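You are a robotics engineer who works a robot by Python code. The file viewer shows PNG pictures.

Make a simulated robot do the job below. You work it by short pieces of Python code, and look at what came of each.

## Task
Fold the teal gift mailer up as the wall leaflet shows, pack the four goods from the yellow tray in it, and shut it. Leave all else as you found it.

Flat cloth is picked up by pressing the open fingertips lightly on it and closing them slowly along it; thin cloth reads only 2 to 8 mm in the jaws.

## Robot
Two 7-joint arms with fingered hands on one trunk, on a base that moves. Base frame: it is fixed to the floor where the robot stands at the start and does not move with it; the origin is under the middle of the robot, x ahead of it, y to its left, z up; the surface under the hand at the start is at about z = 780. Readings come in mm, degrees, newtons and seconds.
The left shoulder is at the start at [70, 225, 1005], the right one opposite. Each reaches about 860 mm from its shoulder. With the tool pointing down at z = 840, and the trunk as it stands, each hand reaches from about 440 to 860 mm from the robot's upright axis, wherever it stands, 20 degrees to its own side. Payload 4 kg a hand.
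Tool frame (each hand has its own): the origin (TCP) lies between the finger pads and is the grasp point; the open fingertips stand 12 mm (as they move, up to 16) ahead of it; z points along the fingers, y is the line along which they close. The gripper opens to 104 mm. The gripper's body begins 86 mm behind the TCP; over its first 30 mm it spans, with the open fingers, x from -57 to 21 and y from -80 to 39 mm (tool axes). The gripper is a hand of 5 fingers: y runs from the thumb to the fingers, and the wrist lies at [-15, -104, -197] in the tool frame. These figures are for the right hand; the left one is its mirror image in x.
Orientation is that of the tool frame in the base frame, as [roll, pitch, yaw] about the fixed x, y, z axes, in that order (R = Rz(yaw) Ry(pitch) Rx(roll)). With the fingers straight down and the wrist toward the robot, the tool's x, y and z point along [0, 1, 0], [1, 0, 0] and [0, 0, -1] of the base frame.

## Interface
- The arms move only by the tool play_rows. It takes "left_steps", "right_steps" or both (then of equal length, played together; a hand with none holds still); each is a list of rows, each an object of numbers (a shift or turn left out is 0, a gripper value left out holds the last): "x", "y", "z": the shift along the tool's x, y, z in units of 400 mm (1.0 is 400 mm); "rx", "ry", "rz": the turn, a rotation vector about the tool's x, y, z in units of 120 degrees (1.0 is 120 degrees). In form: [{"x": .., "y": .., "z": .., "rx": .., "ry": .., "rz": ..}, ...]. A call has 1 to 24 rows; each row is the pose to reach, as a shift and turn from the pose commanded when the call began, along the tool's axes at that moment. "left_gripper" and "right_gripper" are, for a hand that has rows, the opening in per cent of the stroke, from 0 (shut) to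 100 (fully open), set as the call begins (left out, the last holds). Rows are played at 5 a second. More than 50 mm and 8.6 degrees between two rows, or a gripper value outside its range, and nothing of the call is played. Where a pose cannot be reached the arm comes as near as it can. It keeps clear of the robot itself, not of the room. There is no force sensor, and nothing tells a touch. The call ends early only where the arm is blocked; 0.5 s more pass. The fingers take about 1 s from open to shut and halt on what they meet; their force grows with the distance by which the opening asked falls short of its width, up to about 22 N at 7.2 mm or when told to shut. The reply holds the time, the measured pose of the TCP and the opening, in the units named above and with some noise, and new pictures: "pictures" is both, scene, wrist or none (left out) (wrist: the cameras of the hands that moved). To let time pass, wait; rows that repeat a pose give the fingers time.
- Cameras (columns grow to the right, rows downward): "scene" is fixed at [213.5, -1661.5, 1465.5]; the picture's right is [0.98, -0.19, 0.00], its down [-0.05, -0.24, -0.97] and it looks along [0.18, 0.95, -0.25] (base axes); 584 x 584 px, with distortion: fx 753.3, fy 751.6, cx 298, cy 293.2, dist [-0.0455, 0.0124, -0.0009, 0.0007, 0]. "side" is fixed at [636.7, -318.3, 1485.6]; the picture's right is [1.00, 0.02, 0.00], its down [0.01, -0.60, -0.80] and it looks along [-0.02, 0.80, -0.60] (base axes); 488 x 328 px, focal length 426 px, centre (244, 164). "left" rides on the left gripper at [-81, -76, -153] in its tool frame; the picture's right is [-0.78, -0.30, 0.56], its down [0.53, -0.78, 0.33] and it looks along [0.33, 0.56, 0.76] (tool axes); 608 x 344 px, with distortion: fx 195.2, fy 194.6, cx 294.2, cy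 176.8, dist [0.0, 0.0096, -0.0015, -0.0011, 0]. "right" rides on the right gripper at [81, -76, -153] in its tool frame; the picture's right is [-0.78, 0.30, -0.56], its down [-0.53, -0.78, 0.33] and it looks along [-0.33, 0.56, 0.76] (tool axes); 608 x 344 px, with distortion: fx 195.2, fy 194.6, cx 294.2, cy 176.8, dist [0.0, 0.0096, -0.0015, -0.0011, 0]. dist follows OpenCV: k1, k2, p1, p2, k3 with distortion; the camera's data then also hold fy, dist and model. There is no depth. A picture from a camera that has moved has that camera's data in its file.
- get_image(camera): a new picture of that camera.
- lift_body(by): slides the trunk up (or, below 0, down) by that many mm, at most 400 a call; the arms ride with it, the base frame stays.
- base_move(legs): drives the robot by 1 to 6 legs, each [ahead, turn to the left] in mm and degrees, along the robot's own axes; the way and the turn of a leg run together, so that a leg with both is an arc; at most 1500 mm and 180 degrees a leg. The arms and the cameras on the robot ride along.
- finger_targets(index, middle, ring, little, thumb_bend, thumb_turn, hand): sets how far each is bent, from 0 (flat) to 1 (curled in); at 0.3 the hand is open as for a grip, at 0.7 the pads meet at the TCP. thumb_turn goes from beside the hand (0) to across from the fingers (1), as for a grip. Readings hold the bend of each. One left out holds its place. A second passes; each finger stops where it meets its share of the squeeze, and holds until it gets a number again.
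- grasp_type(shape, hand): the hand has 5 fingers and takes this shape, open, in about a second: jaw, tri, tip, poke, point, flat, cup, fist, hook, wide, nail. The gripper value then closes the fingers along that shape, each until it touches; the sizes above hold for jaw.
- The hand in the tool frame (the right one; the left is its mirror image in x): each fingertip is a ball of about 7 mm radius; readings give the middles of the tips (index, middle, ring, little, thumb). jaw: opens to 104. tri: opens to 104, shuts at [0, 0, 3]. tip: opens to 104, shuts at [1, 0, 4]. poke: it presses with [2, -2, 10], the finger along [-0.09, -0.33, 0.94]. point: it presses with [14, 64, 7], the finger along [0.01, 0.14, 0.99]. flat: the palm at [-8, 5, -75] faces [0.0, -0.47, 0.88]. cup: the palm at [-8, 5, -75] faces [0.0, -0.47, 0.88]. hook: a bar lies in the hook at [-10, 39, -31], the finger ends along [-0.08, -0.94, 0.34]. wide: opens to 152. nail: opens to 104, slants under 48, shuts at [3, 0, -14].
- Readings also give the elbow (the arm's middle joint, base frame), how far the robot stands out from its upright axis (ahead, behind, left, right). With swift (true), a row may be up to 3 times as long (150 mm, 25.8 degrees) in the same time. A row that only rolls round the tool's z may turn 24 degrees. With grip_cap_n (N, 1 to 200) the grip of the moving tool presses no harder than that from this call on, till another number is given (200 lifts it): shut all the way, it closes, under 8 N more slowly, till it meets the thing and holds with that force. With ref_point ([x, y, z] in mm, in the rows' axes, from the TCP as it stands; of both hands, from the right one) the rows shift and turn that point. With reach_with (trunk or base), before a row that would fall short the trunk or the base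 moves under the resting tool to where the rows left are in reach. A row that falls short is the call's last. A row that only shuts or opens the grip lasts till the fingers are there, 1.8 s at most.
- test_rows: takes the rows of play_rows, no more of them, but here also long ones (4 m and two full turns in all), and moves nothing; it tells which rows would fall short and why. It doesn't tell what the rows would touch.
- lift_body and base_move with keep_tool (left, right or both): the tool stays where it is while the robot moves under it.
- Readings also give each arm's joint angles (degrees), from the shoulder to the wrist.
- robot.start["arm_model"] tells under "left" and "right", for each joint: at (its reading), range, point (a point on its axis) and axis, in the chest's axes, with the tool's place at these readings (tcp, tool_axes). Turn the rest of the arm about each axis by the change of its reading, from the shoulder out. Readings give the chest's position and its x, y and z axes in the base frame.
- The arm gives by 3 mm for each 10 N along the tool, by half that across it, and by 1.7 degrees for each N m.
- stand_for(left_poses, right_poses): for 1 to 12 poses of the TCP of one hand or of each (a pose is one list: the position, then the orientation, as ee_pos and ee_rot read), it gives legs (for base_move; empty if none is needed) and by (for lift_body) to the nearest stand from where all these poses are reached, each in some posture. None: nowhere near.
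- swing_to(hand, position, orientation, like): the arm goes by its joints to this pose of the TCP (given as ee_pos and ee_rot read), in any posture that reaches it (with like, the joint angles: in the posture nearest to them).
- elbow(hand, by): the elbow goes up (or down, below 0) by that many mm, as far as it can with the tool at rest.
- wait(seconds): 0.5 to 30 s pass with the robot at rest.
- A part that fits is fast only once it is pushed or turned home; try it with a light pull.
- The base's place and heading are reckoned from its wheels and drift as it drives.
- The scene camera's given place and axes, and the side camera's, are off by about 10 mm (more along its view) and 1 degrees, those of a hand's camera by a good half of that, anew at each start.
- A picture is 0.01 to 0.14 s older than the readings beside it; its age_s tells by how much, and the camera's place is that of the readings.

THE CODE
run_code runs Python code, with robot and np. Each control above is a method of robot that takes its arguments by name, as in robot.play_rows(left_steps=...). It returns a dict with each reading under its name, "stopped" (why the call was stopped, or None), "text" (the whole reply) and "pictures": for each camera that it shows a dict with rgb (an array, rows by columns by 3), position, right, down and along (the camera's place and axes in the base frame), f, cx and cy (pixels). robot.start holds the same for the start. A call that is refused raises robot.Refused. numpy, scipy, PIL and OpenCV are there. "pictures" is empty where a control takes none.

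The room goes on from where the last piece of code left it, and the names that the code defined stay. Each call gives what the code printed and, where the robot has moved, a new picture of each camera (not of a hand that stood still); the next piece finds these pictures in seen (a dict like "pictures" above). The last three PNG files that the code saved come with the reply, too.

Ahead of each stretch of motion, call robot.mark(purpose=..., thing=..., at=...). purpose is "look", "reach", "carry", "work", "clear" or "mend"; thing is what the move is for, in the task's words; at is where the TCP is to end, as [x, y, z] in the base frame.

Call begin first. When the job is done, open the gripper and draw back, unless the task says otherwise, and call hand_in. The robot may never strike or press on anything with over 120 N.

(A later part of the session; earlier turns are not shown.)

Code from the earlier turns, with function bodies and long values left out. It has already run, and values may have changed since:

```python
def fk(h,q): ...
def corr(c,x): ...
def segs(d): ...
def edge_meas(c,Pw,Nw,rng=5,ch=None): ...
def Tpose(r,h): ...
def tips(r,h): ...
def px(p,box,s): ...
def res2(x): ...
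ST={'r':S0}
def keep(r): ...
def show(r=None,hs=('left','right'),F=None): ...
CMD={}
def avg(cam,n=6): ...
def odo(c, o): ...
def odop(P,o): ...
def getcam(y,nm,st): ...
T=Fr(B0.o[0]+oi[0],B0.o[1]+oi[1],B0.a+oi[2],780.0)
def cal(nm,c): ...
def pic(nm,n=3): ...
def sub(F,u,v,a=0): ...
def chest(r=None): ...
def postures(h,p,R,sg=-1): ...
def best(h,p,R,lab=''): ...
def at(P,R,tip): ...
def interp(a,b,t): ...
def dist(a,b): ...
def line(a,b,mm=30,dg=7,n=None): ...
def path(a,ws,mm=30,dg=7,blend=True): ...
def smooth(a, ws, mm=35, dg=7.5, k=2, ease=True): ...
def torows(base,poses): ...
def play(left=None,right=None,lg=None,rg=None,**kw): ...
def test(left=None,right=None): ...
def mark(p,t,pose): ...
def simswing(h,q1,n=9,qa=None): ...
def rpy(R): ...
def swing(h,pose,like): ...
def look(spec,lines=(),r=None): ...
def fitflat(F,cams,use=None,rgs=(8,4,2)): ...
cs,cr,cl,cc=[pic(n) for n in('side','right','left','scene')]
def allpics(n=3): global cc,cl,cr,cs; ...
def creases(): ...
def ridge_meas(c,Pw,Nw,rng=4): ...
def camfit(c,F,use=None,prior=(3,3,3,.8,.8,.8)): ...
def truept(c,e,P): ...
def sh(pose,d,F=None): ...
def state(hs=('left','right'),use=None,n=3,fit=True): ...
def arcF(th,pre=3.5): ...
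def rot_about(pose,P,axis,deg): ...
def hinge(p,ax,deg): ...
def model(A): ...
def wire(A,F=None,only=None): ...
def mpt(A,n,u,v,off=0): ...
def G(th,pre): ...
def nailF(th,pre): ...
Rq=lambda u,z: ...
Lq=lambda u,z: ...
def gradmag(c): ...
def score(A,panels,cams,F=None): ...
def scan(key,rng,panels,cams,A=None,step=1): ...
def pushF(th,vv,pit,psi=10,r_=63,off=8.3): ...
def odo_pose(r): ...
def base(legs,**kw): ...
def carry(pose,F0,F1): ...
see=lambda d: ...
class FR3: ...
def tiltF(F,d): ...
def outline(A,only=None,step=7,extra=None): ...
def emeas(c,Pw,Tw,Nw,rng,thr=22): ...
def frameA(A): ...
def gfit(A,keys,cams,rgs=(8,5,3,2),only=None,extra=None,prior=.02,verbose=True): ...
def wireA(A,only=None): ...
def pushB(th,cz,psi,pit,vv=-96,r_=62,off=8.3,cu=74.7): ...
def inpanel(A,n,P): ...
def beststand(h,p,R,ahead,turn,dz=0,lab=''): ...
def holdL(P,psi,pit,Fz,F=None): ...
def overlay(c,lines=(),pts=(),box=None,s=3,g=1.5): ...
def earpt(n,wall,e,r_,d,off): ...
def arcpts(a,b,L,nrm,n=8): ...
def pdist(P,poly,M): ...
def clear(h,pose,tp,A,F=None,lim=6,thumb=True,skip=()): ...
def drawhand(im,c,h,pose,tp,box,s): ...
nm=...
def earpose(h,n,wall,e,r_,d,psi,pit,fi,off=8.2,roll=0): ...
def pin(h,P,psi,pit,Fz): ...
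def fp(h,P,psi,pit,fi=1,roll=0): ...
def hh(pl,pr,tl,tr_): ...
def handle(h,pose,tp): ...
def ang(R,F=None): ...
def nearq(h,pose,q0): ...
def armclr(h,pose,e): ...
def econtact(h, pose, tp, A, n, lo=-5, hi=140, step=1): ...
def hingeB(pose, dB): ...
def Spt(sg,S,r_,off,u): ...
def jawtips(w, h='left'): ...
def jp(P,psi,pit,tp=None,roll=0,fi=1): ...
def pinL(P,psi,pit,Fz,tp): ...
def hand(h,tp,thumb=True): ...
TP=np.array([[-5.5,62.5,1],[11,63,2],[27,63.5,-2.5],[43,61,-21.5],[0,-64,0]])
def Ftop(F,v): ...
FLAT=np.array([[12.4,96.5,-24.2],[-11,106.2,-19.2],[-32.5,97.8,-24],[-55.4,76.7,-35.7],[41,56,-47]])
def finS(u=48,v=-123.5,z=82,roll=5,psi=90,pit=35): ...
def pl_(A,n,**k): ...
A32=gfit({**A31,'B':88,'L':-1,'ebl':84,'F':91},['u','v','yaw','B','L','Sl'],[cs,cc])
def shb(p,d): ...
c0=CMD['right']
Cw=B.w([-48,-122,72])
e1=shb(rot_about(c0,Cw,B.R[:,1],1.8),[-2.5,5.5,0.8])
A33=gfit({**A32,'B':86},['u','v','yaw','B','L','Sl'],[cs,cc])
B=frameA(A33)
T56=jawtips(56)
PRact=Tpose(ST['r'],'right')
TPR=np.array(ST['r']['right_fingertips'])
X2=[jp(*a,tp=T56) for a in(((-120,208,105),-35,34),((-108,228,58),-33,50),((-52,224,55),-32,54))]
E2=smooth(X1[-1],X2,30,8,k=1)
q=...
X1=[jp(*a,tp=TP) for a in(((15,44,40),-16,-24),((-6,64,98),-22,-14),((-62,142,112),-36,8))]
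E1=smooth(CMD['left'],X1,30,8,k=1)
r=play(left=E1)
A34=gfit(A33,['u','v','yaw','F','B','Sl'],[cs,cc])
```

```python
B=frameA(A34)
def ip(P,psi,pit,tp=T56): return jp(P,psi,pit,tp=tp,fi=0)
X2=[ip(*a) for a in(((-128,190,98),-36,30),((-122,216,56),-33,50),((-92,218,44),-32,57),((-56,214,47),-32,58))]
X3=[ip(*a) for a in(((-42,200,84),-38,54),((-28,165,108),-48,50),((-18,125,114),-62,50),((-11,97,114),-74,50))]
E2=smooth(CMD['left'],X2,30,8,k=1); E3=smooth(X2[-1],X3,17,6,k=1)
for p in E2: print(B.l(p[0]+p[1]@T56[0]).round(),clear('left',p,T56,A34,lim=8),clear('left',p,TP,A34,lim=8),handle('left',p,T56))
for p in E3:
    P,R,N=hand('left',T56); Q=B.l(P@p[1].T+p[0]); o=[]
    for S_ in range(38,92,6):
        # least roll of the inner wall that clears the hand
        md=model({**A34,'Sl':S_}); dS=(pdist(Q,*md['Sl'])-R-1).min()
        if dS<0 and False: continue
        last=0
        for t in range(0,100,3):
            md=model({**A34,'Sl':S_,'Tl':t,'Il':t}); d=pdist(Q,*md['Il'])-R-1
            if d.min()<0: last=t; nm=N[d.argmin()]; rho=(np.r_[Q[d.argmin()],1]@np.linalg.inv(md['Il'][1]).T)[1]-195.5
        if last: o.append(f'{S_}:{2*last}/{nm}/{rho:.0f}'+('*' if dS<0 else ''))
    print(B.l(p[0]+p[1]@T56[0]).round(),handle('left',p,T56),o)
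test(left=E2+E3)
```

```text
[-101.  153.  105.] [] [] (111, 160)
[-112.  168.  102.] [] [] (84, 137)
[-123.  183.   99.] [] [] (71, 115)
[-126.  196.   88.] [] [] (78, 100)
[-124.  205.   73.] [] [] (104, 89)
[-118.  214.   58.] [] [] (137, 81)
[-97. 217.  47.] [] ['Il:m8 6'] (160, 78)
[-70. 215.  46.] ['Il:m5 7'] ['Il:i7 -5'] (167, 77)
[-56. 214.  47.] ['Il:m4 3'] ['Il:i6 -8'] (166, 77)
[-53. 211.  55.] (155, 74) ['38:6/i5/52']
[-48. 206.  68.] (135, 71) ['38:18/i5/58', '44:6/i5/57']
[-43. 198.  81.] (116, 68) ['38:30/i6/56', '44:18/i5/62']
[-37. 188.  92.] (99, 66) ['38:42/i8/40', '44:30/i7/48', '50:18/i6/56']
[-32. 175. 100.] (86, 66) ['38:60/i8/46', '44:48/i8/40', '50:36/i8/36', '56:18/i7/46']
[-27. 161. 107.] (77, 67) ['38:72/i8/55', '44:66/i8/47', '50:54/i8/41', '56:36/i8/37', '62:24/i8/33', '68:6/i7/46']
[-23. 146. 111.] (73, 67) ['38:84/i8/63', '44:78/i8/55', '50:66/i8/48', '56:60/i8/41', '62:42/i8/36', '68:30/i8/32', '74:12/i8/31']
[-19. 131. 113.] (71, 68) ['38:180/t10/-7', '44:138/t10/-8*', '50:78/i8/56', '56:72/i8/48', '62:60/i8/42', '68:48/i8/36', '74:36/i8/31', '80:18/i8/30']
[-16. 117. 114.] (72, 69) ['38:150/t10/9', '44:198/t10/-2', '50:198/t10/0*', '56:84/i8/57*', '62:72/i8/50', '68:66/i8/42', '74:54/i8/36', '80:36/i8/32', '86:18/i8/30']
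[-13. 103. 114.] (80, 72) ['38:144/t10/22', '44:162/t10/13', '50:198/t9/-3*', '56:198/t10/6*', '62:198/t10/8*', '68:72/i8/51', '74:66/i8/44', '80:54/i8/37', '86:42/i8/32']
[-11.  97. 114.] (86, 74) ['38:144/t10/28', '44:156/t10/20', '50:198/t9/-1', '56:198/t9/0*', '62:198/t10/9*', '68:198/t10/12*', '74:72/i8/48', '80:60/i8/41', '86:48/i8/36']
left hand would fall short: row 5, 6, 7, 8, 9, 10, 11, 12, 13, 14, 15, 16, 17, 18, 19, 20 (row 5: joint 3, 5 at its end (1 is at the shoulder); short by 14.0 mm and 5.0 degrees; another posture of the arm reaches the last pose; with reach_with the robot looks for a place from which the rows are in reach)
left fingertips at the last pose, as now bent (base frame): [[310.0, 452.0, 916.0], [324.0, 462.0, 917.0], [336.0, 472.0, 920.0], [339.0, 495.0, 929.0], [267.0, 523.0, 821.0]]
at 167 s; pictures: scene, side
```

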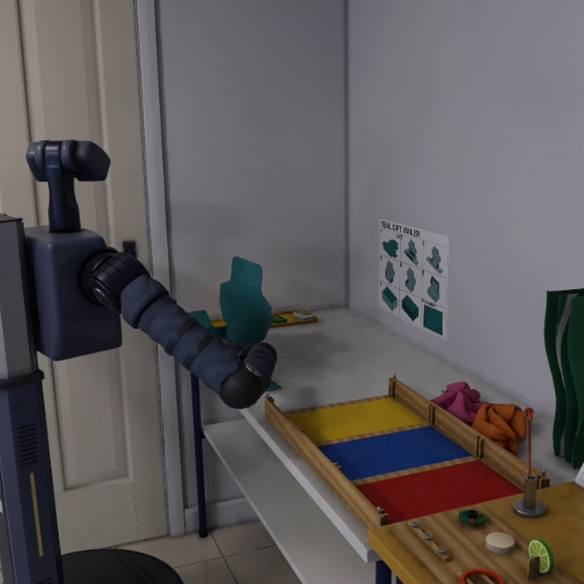

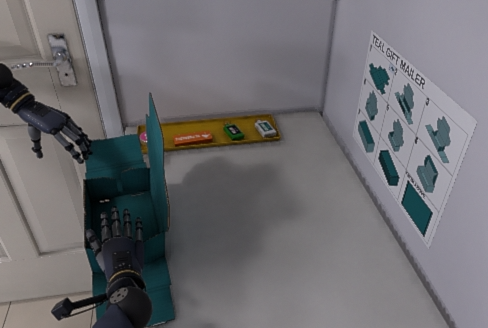

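```python
def tq(left=None,right=None):
    seq={h:list(s) for h,s in(('left',left),('right',right)) if s}; n=max(len(s) for s in seq.values())
    idx=np.unique(np.linspace(0,n-1,min(n,24)).round().astype(int))
    t=robot.test_rows(**{h+'_steps':torows(CMD[h],[s[min(i,len(s)-1)] for i in idx]) for h,s in seq.items()})['text']
    return ' | '.join(l for l in t.split('\n') if 'fingertips at' not in l)[:260]
for V in ([((-122,170,85),-38,10),((-125,200,48),-36,24),((-100,216,40),-33,48),((-56,214,47),-32,58)],
          [((-118,165,70),-38,8),((-122,190,35),-36,20),((-100,214,36),-33,45),((-56,214,47),-32,58)],
          [((-125,180,95),-42,8),((-125,210,60),-40,20),((-100,218,42),-35,46),((-56,214,47),-32,58)]):
    X2=[ip(*a) for a in V]; E2=smooth(CMD['left'],X2,30,8,k=1); E3=smooth(X2[-1],X3,17,6,k=1)
    print(len(E2),tq(left=E2+E3),[clear('left',p,T56,A34,lim=8) for p in E2],min(handle('left',p,T56) for p in E2))
```

```text
9 left hand would fall short: row 5, 6, 7, 8, 9, 10, 11, 12, 13, 14, 15, 16, 17, 18, 19, 20 (row 5: joint 3, 5 at its end (1 is at the shoulder); short by 7.0 mm and 4.0 degrees; another posture of the arm reaches the last pose; with reach_with the robot looks f [[], [], [], [], [], [], [], ['Il:m5 6'], ['Il:m4 3']] (70, 119)
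9 left hand would fall short: row 5, 6, 7, 8, 9, 10, 11, 12, 13, 14, 15, 16, 17, 18, 19, 20 (row 5: joint 3, 5 at its end (1 is at the shoulder); short by 6.0 mm and 4.0 degrees; another posture of the arm reaches the last pose; with reach_with the robot looks f [[], [], [], [], [], [], [], ['Il:m5 6'], ['Il:m4 3']] (81, 130)
10 left hand would fall short: row 6, 7, 8, 9, 10, 11, 12, 13, 14, 15, 16, 17, 18, 19, 20, 21 (row 6: joint 3, 5 at its end (1 is at the shoulder); short by 7.0 mm and 4.0 degrees; another posture of the arm reaches the last pose; with reach_with the robot looks  [[], [], [], [], [], [], [], [], ['Il:m5 5'], ['Il:m4 3']] (44, 88)
at 167 s; pictures: scene, side
```

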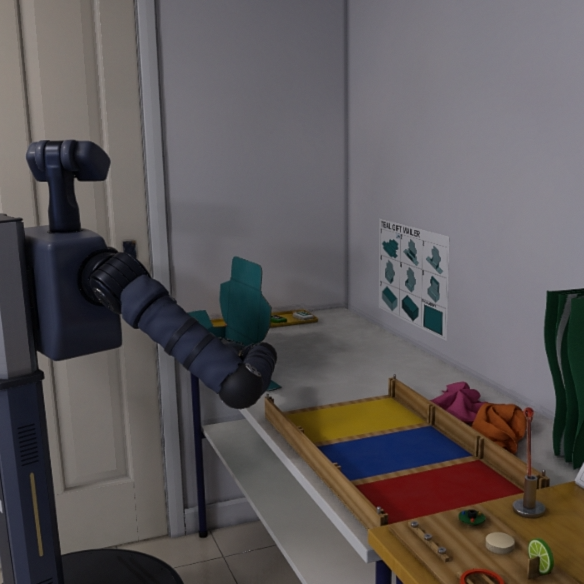

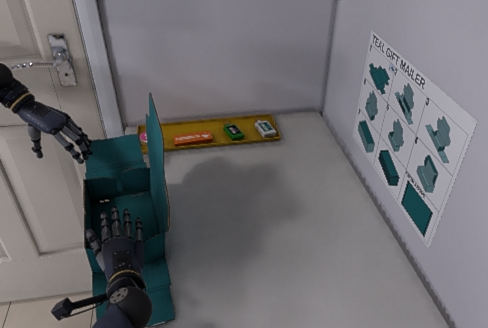

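```python
mark('reach','left side wall of the mailer',CMD['left'])
r=keep(robot.elbow(hand='left',by=-140)); show()
X2=[ip(*a) for a in(((-126,184,95),-36,24),((-122,212,56),-33,46),((-92,218,44),-32,57),((-56,214,47),-32,58))]
E2=smooth(CMD['left'],X2,30,8,k=1); E3=smooth(X2[-1],X3,17,6,k=1)
print(tq(left=E2+E3))
```

```text
t 168.4 stopped None
left tcp [-118.   174.2  104.1] lag [ 1.3  4.4 -1.1] rot [ 0.   0.2 -0. ] grip 113.3 bend [0.29, 0.28, 0.27, 0.25, 0.38, 0.97] 
   tips [[-71.5, 132.7, 111.8], [-61.0, 146.4, 111.4], [-50.6, 158.8, 115.3], [-47.1, 176.2, 132.5], [-169.4, 211.5, 97.0]] 
   q [23.7, 90.9, -37.9, 133.7, 83.9, -34.4, -4.3] elb [-476.  414.  347.]
right tcp [ -33.3 -102.8    7. ] lag [ 3.2 -0.1  3. ] rot [-0.1 -0.3 -0.6] grip 0.0 bend [0.02, 0.0, 0.0, 0.01, 0.7, 0.0] 
   tips [[-32.6, -38.2, 77.4], [-11.3, -27.0, 80.3], [10.1, -36.7, 77.1], [32.7, -61.6, 67.3], [-61.1, -82.7, 83.3]] 
   q [31.3, 46.1, -56.9, 103.4, 117.2, -36.4, -64.1] elb [-181. -554.  144.]
left hand would fall short: row 5, 6, 7, 8, 9, 10, 11, 12, 13, 14, 15, 16, 17, 18, 19, 20 (row 5: joint 3, 5 at its end (1 is at the shoulder); short by 14.0 mm and 5.0 degrees; another posture of the arm reaches the last pose; with reach_with the robot looks
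at 168 s; pictures: scene, side
```

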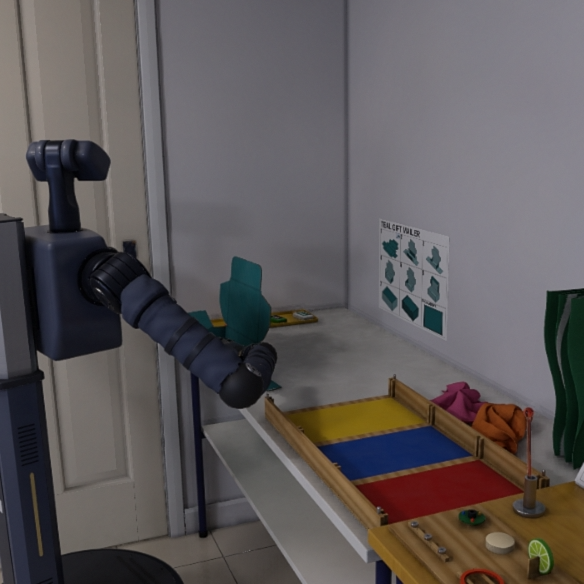

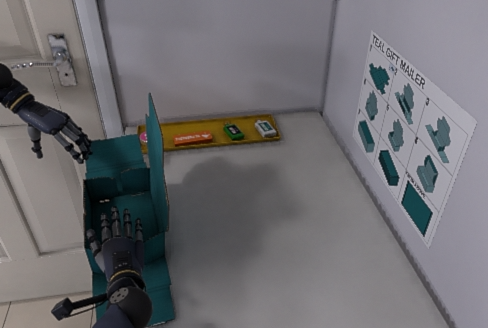

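```python
def jpath(h,q0,q1,n=12):
    c,Rc=chest(); out=[]
    for s in np.linspace(0,1,n):
        p,R,pts,_=fk(h,np.array(q0)*(1-s)+np.array(q1)*s); out.append(((c+Rc@p,Rc@R),c+Rc@pts[3]))
    return out
tgt=ip((-125,214,52),-33,50)
ps_=postures('left',*tgt); q0=np.array(ST['r']['left_joint angles'])
for m,q,e in ps_: print(round(m),q.round().astype(int),T.l(e).round())
m,q1,e=max(ps_,key=lambda x:x[0]-0.05*np.abs(x[1]-q0).sum())
print('take',q1.round())
for p,e in jpath('left',q0,q1): print(B.l(p[0]+p[1]@TP[0]).round(),ang(p[1]),T.l(e).round(),clear('left',p,TP,A34,lim=12),handle('left',p,TP),armclr('left',p,e))
```

```text
35 [-24  18  35 109 112 -69 -81] [-719.  112.   55.]
35 [-28  24  31 109 119 -62 -85] [-745.  139.   77.]
33 [-33  31  26 109 127 -55 -91] [-764.  168.  103.]
27 [-37  38  23 109 137 -48 -98] [-776.  198.  131.]
15 [ -40   46   19  109  149  -43 -107] [-781.  228.  162.]
1 [ -44   53   15  109  163  -40 -119] [-778.  257.  194.]
12 [ -54   76    6  109 -151  -43 -157] [-728.  331.  287.]
6 [ -59   84    5  109 -139  -48 -166] [-699.  348.  313.]
5 [   6   -8   65  109   83 -110  -76] [-530.   28.   20.]
13 [  -1   -4   58  109   89 -102  -76] [-573.   36.   16.]
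21 [ -7   0  51 109  94 -94 -76] [-614.   49.   18.]
29 [-13   6  45 109 100 -85 -77] [-653.   66.   25.]
34 [-19  11  40 109 105 -77 -79] [-688.   87.   37.]
take [-28.  24.  31. 109. 119. -62. -85.]
[-71. 133. 112.] [-36.1   7.9  -0.1] [-668.  360.  346.] [] (123, 169) (99, 48)
[-62. 112. 113.] [-40.7  10.6  -0.4] [-656.  362.  314.] [] (122, 170) (89, 46)
[-55.  95. 116.] [-44.4  13.9  -0.8] [-648.  358.  281.] [] (119, 169) (81, 50)
[-49.  84. 120.] [-47.2  17.8  -1.2] [-645.  350.  247.] [] (113, 165) (76, 58)
[-44.  78. 124.] [-49.1  22.1  -1.4] [-646.  337.  214.] [] (105, 158) (75, 71)
[-42.  80. 127.] [-49.9  26.7  -1.5] [-651.  320.  182.] [] (95, 148) (78, 88)
[-41.  88. 127.] [-49.6  31.4  -1.5] [-661.  298.  154.] [] (86, 136) (80, 110)
[-44. 102. 125.] [-48.3  36.   -1.5] [-673.  272.  129.] [] (79, 122) (74, 115)
[-51. 123. 119.] [-46.   40.4  -1.3] [-689.  243.  108.] [] (80, 108) (75, 101)
[-64. 148. 108.] [-42.5  44.3  -1.1] [-706.  211.   92.] [] (90, 96) (85, 89)
[-83. 176.  93.] [-38.1  47.6  -0.7] [-725.  176.   82.] ['Il:l8 6'] (111, 87) (106, 80)
[-111.  206.   75.] [-33.  50.   0.] [-745.  139.   77.] [] (146, 83) (142, 76)
at 168 s; pictures: none, as the robot has not moved
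```

```python
tgt=ip((-140,216,52),-33,50)
ps_=postures('left',*tgt); m,q1,e=max(ps_,key=lambda x:x[0]-0.08*np.abs(x[1]-q0).sum())
cl_=[clear('left',p,TP,A34,lim=10) for p,e in jpath('left',q0,q1,20)]; print(q1.round(),[c for c in cl_ if c])
if not any(cl_):
    mark('reach','left side wall of the mailer',X2[-1])
    r=swing('left',tgt,q1); show()
    E2=smooth(CMD['left'],X2[2:],24,6,k=1); E3=smooth(X2[-1],X3,17,6,k=1); t=tq(left=E2+E3); print(t)
    if 'every row' in t:
        r=play(left=E2,lg=37); show(); print(r['left_fingertips'])
allpics(); A35=gfit(A34,['u','v','yaw','B','Sl'],[cs,cc])
look([('side',(0,90,230,300),4,1.8),('right',None,1.6,1.8),('left',None,1.6,1.8)],wireA(A35))
```

```text
[-31.  24.  32. 109. 120. -63. -87.] []
t 171.4 stopped None
left tcp [-158.   234.8   28.4] lag [-0.3  0.2  0.8] rot [-0.2 -0.1 -0. ] grip 113.3 bend [0.29, 0.28, 0.27, 0.25, 0.38, 0.97] 
   tips [[-127.3, 207.5, 75.9], [-117.4, 221.7, 75.9], [-110.1, 236.2, 79.5], [-115.6, 259.0, 87.3], [-193.4, 257.7, -19.7]] 
   q [-29.7, 22.5, 33.3, 109.0, 119.1, -64.5, -85.8] elb [-596.  196.   76.]
right tcp [ -34.4 -103.2    8.6] lag [ 2.1 -0.5  4.6] rot [-0.2 -0.5 -0.6] grip 0.0 bend [0.01, 0.0, 0.0, 0.01, 0.7, 0.0] 
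   tips [[-34.5, -38.9, 79.3], [-12.7, -27.3, 81.8], [8.8, -36.9, 78.7], [30.6, -61.3, 71.0], [-57.9, -81.8, 85.4]] 
   q [31.3, 46.0, -57.0, 103.5, 117.1, -36.3, -64.2] elb [-181. -554.  144.]
every row is in reach
t 173.3 stopped None
left tcp [-69.6 230.4  19. ] lag [ 1.4  0.  -0.4] rot [0.1 0.1 0.2] grip 58.5 bend [0.5, 0.49, 0.49, 0.48, 0.45, 1.0] 
   tips [[-54.5, 214.2, 45.1], [-44.7, 227.6, 46.4], [-39.8, 242.9, 49.9], [-37.9, 261.6, 58.2], [-83.8, 239.0, -15.7]] 
   q [-14.0, 19.6, 25.0, 97.1, 118.0, -63.0, -90.5] elb [-513.  193.   44.]
right tcp [ -33.2 -103.2    7.1] lag [ 3.3 -0.5  3.1] rot [-0.2 -0.5 -0.6] grip 0.0 bend [0.01, 0.0, 0.0, 0.02, 0.72, 0.0] 
   tips [[-33.2, -37.9, 79.2], [-11.5, -27.2, 80.3], [9.9, -36.9, 77.2], [30.9, -61.8, 67.5], [-55.5, -82.7, 83.3]] 
   q [31.3, 46.1, -56.9, 103.5, 117.1, -36.3, -64.2] elb [-181. -554.  144.]
[[-5.8, 33.5, 4.2], [10.7, 35.2, 4.6], [26.3, 36.1, -0.6], [43.2, 38.8, -12.0], [-0.2, -38.2, 4.4]]
u=-136.1±0.2 v=16.5±0.5 yaw=8.0±0.1 B=84.9±0.1 Sl=38.0±0.3 n [159, 121] med 0.28
at 174 s; pictures: scene, left, side, a.png, b.png, c.png
```

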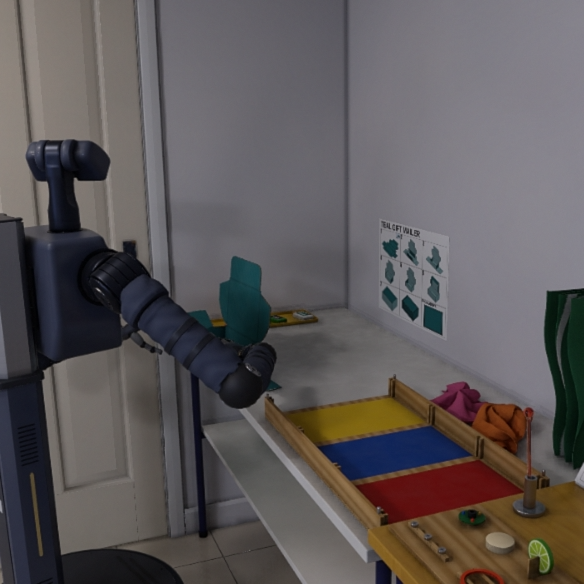

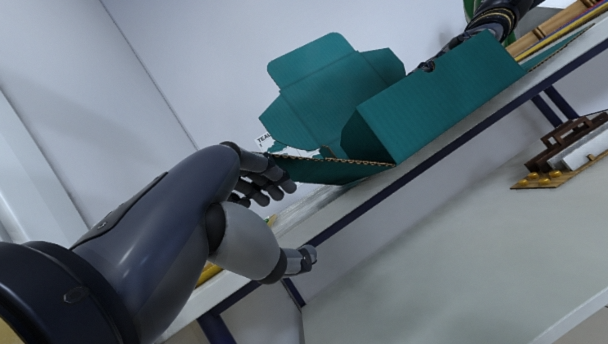

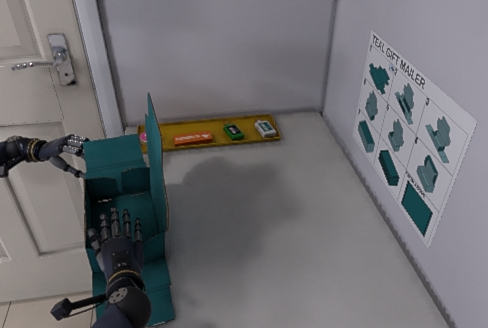

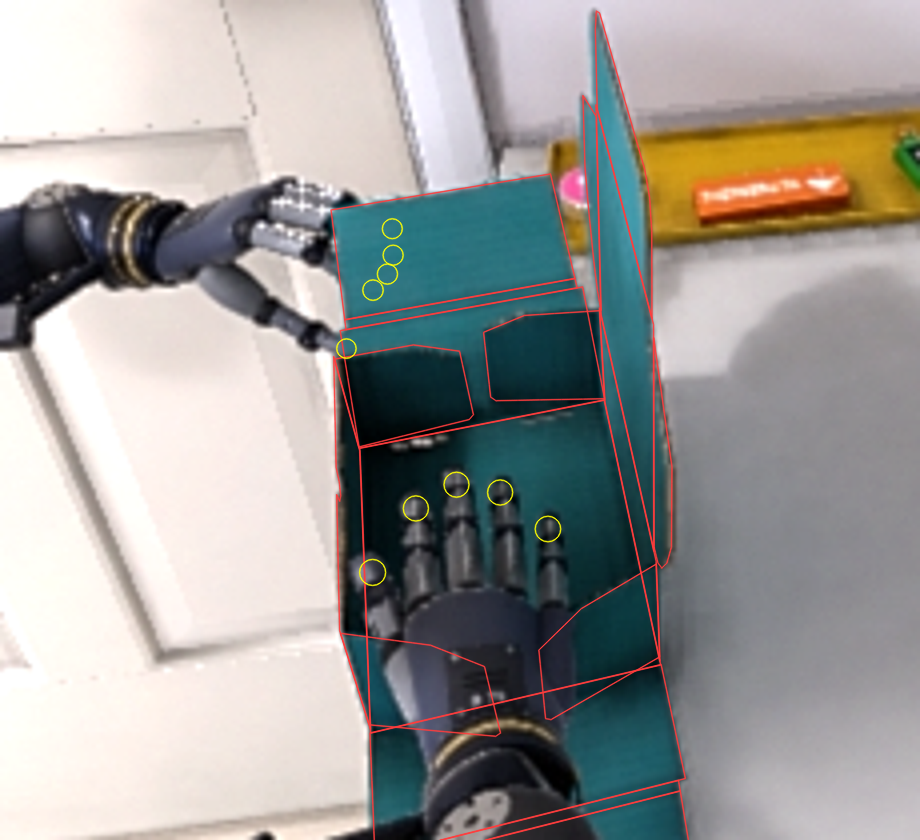

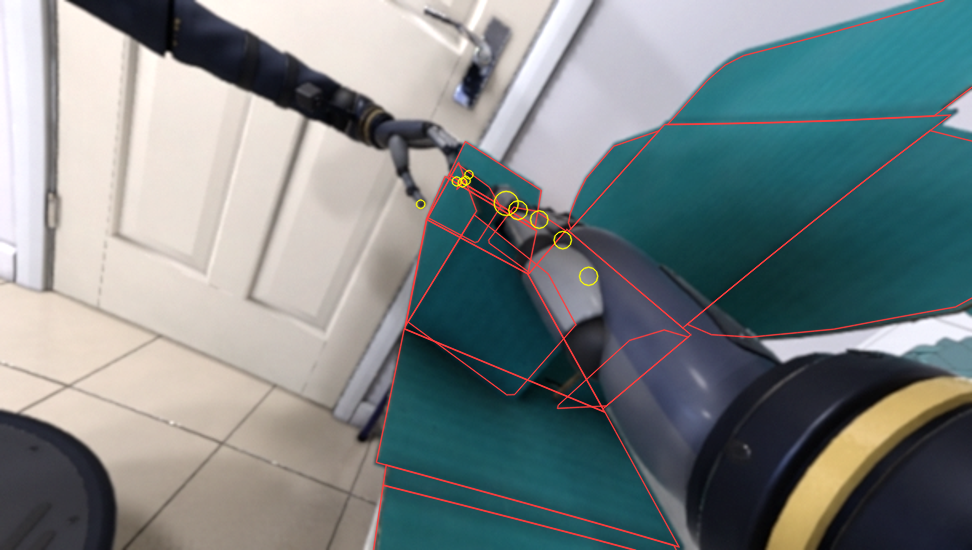

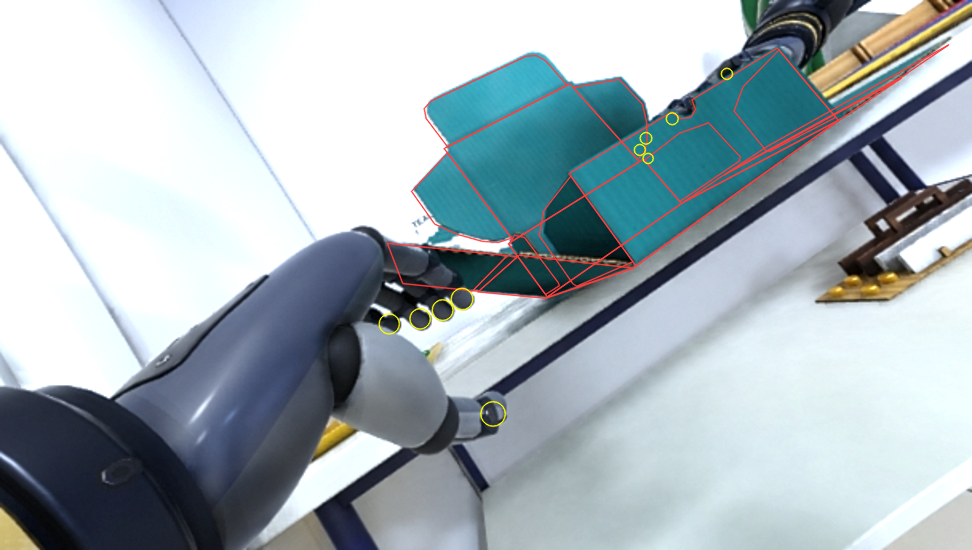

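```python
E3=smooth(CMD['left'],X3,17,6,k=1)
mark('work','left side wall of the mailer',E3[-1])
r=play(left=E3); show(); print(r['left_fingertips'])
allpics(); A36=gfit({**A35,'Sl':78,'Tl':33,'Il':33,'efl':88,'ebl':88},['u','v','yaw','B','Sl','Tl','Il'],[cs,cc,cl])
look([('side',(30,90,230,300),4.5,1.8),('right',None,1.6,1.8),('left',None,1.6,1.8)],wireA(A36))
```

```text
t 176.4 stopped None
left tcp [-13.3 126.2  89.7] lag [-1.1  3.6  0.1] rot [-0.2  0.1 -0.1] grip 56.3 bend [0.49, 0.48, 0.49, 0.48, 0.47, 1.0] 
   tips [[-12.3, 100.2, 113.3], [4.2, 104.1, 113.8], [18.3, 111.7, 117.7], [32.7, 123.1, 127.0], [-19.3, 145.3, 60.0]] 
   q [19.1, 31.5, -3.7, 84.5, 117.7, -85.0, -77.0] elb [-356.  276.   85.]
right tcp [ -33.7 -103.4    7.1] lag [ 2.8 -0.7  3.1] rot [-0.  -0.5 -0.6] grip 0.0 bend [0.01, 0.0, 0.0, 0.01, 0.72, 0.0] 
   tips [[-33.6, -38.4, 79.4], [-11.9, -27.8, 80.6], [9.6, -37.4, 77.4], [31.5, -62.3, 69.3], [-56.7, -83.6, 84.2]] 
   q [31.1, 46.2, -56.8, 103.6, 117.3, -36.3, -64.5] elb [-181. -555.  146.]
[[-6.3, 34.3, 4.3], [10.7, 35.2, 4.6], [26.3, 36.1, -0.6], [43.2, 38.8, -12.0], [-0.5, -35.6, 3.6]]
u=-132.7±0.2 v=7.9±0.3 yaw=6.7±0.1 B=85.2±0.1 Sl=87.3±1.4 Tl=8.2±12.4 Il=31.4±11.8 n [101, 90, 118] med 0.48
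at 176 s; pictures: scene, left, side, a.png, b.png, c.png
```

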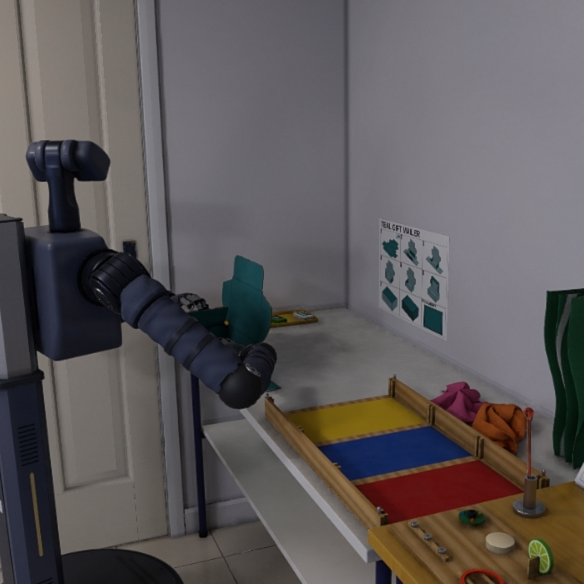

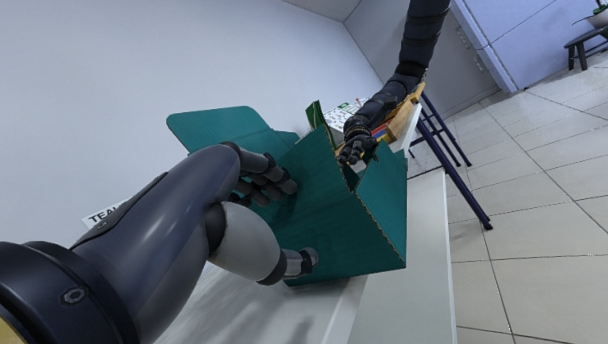

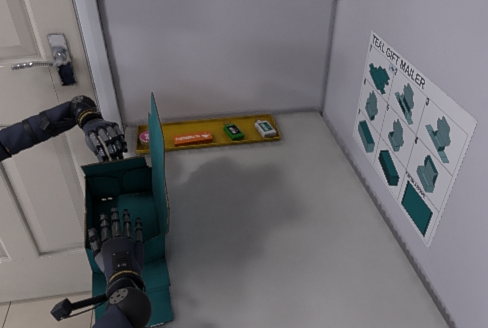

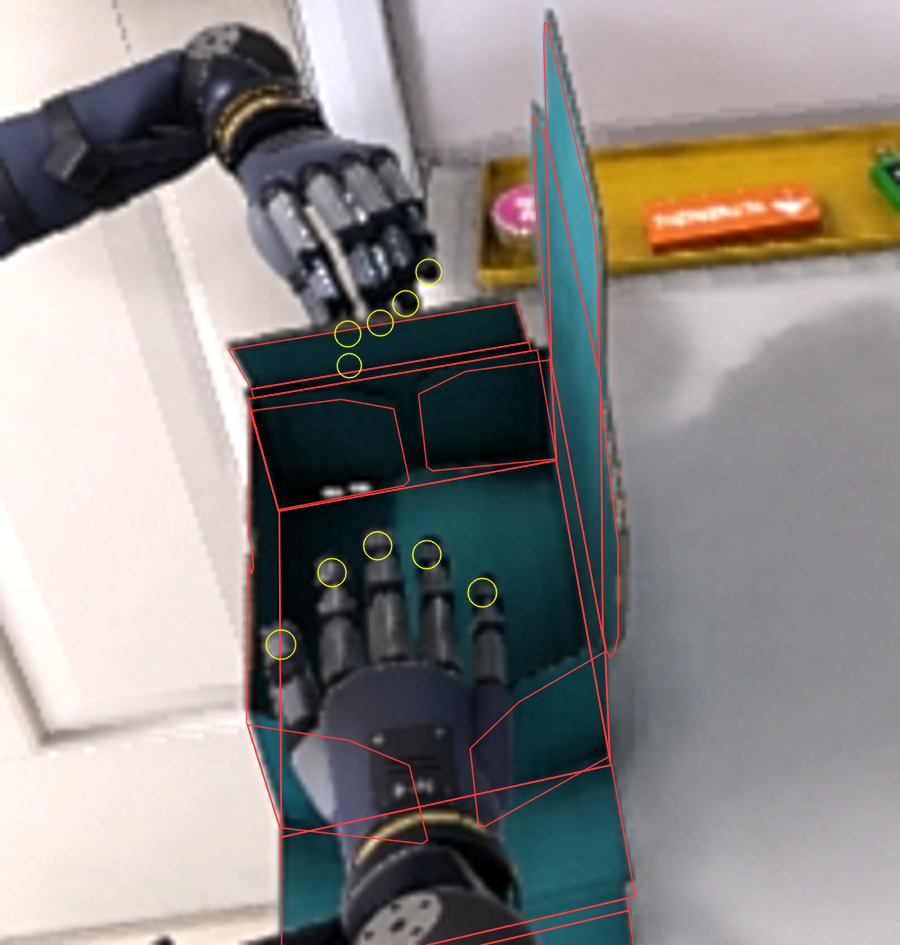

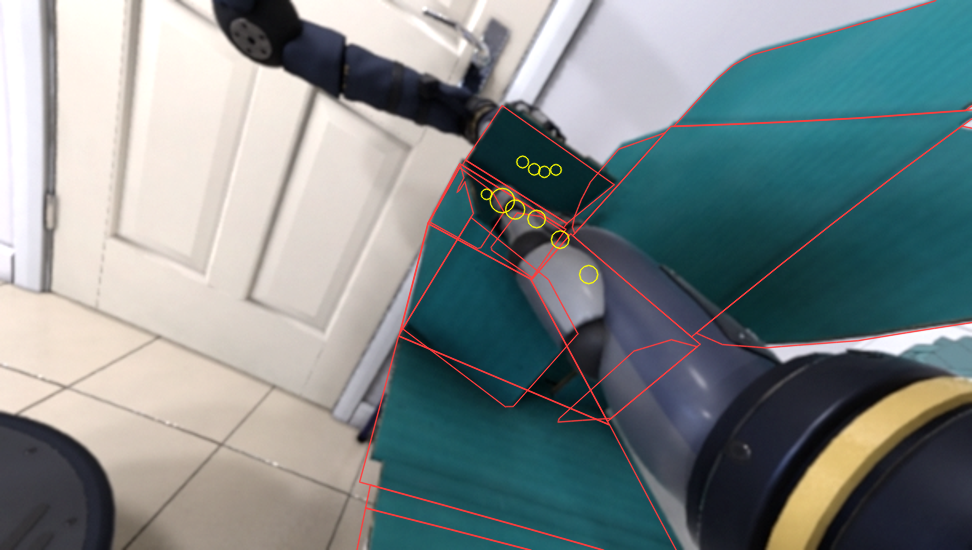

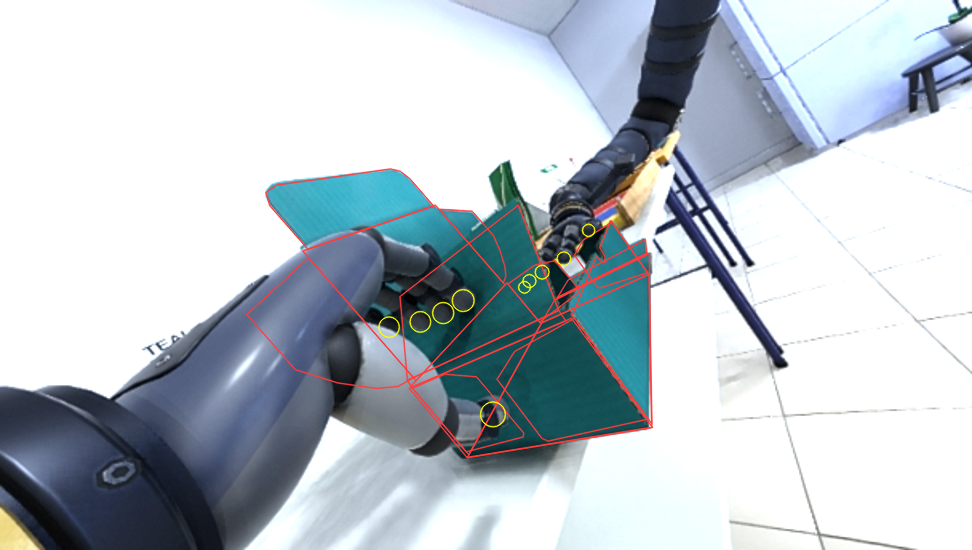

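```python
A36=gfit({**A35,'Sl':85,'Tl':22,'Il':22,'efl':88,'ebl':88,'roll':3,'z':5,'Sr':3},['u','v','yaw','roll','tilt','z','B','Sl','Il','Sr'],[cs,cc,cl,cr])
look([('side',(30,90,230,328),4,1.8),('right',None,1.6,1.8),('left',(150,90,450,310),3.2,1.5)],wireA(A36))
```

```text
u=-133.0±0.2 v=12.1±0.5 yaw=6.8±0.0 roll=1.1±0.1 tilt=-0.6±0.1 z=3.7±0.3 B=85.7±0.1 Sl=92.8±0.7 Il=11.0±1.2 Sr=1.8±0.3 n [100, 91, 121, 72] med 0.24
at 176 s; pictures: a.png, b.png, c.png
```

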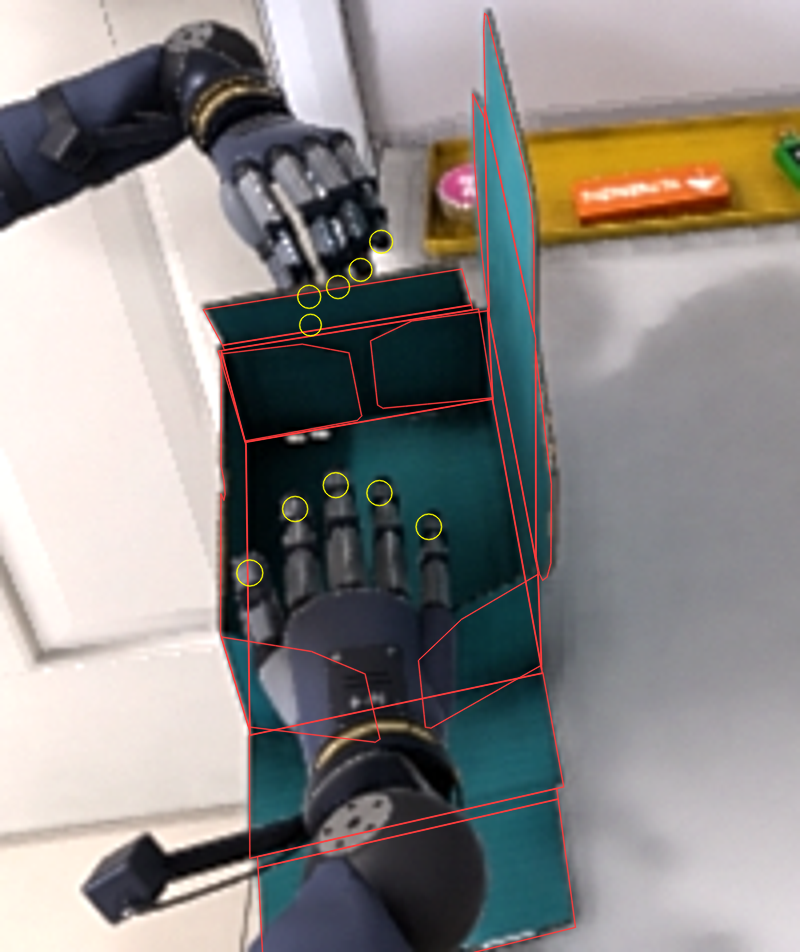

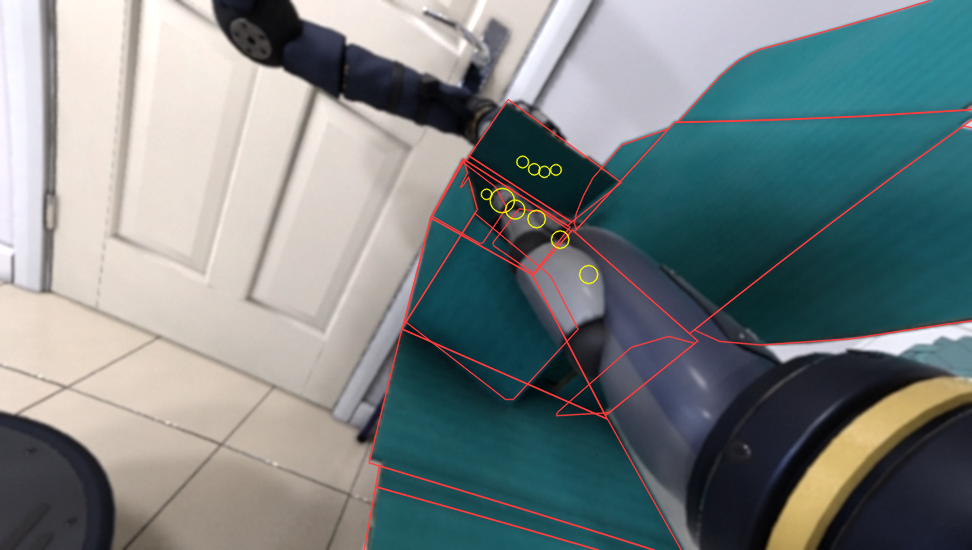

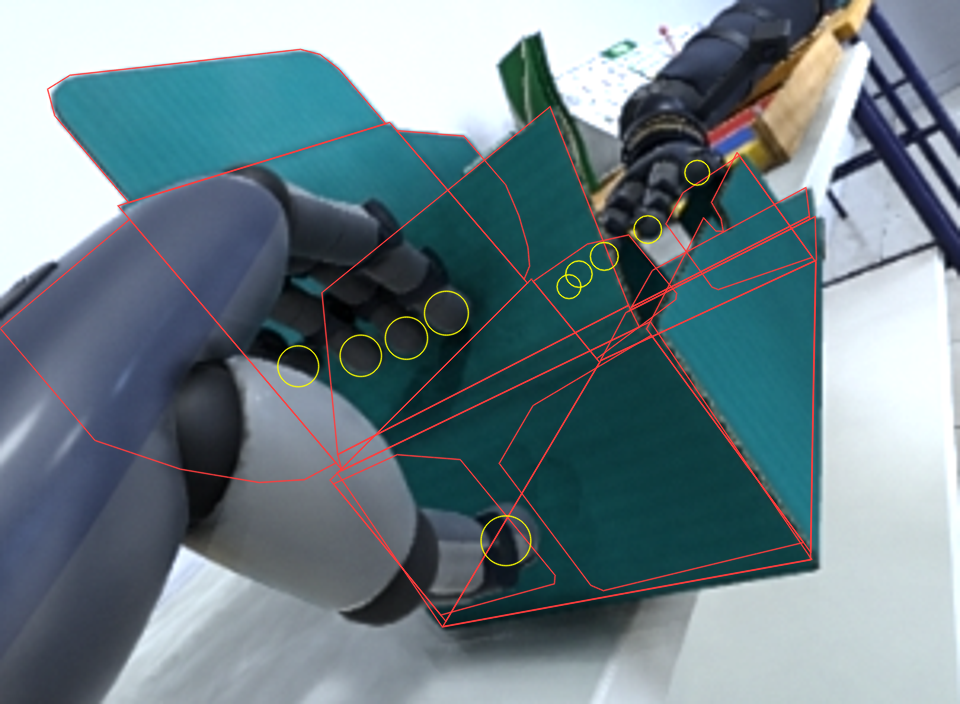

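```python
A36f={**A36,'roll':0,'tilt':0,'z':0,'v':12.6}; B=frameA(A36f)
def cin(th,rho,sg=1,u=0,dz=0):
    t=np.radians((th-90)/2); a=np.radians(th); e=np.array([113-6.5*np.sin(t),77+6.5*np.cos(t)])
    c=e+rho*np.array([np.cos(a),np.sin(a)])+8*np.array([np.sin(a),-np.cos(a)]); return np.array([u,sg*c[0],c[1]+dz])
T56=np.array(ST['r']['left_fingertips']); print(B.l(tips(ST['r'],'left')).round())
X4=[ip(cin(th,rho,u=u,dz=dz),a,b,T56) for th,rho,u,dz,a,b in((145,39,-17,3,-79,48),(165,43,-17,0,-84,39),(185,45,-17,0,-88,30),(202,45,-17,0,-89,28))]
for p in X4: print(B.l(T56@p[1].T+p[0])[[0,1,4]].round().tolist(),handle('left',p,T56),round(hh(p,Tpose(ST['r'],'right'),T56,FLAT)),clear('left',p,T56,{**A36f,'Sl':90},skip=('Il','Tl'),lim=10))
E4=smooth(CMD['left'],X4,11,5,k=1); t=tq(left=E4); print(len(E4),t)
if 'every row' in t:
    mark('work','left inner wall of the mailer',E4[-1])
    r=play(left=E4); show(); print(r['left_fingertips'])
    allpics(); A37=gfit({**A36f,'Sl':89,'Tl':56,'Il':56,'Sr':0},['u','v','yaw','B'],[cs,cc])
    look([('side',(30,90,230,328),4,1.8),('right',None,1.6,1.8),('left',(150,60,500,310),2.8,1.5)],wireA(A37))
```

```text
[[-17. 104. 113.]
 [ -1. 108. 114.]
 [ 13. 116. 118.]
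 [ 27. 128. 127.]
 [-25. 149.  60.]]
[[-17.0, 83.0, 115.0], [-0.0, 85.0, 115.0], [-20.0, 130.0, 63.0]] (98, 85) 98 ['efl:t10 10', 'Sl:t10 9']
[[-17.0, 70.0, 101.0], [-0.0, 70.0, 101.0], [-17.0, 125.0, 58.0]] (110, 102) 82 ['efl:t10 4', 'Sl:t10 4']
[[-17.0, 63.0, 85.0], [0.0, 62.0, 86.0], [-13.0, 124.0, 51.0]] (129, 121) 72 ['efl:t10 3', 'Sl:t10 3']
[[-17.0, 63.0, 71.0], [0.0, 62.0, 71.0], [-12.0, 125.0, 39.0]] (136, 124) 70 ['efl:t10 5', 'Sl:t10 4']
8 every row is in reach
t 178.5 stopped None
left tcp [-12.   95.   59.1] lag [-0.7 -0.3  0.2] rot [-0.3 -0.1  0.2] grip 57.9 bend [0.48, 0.48, 0.49, 0.48, 0.46, 1.0] 
   tips [[-16.9, 61.8, 71.5], [0.2, 61.7, 73.0], [15.0, 64.0, 76.8], [31.8, 67.4, 88.1], [-13.0, 124.6, 39.1]] 
   q [33.4, 31.1, -20.4, 82.0, 103.5, -93.9, -75.0] elb [-303.  278.  117.]
right tcp [-34.3 -98.    7.8] lag [2.5 1.4 3.8] rot [-0.1 -0.5 -0.5] grip 0.0 bend [0.01, 0.0, 0.0, 0.0, 0.71, 0.0] 
   tips [[-35.4, -33.8, 79.1], [-14.4, -21.7, 81.1], [7.3, -30.8, 78.0], [30.1, -55.8, 71.4], [-58.1, -77.8, 83.7]] 
   q [31.3, 46.1, -57.1, 103.6, 117.0, -36.2, -63.9] elb [-173. -552.  146.]
[[-5.6, 35.0, 4.8], [11.5, 36.1, 3.7], [26.3, 36.1, -0.6], [43.2, 38.8, -12.0], [-0.5, -35.6, 3.6]]
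u=-134.2±0.2 v=16.2±0.6 yaw=7.0±0.1 B=84.7±0.1 n [125, 98] med 0.27
at 178 s; pictures: scene, left, side, a.png, b.png, c.png
```

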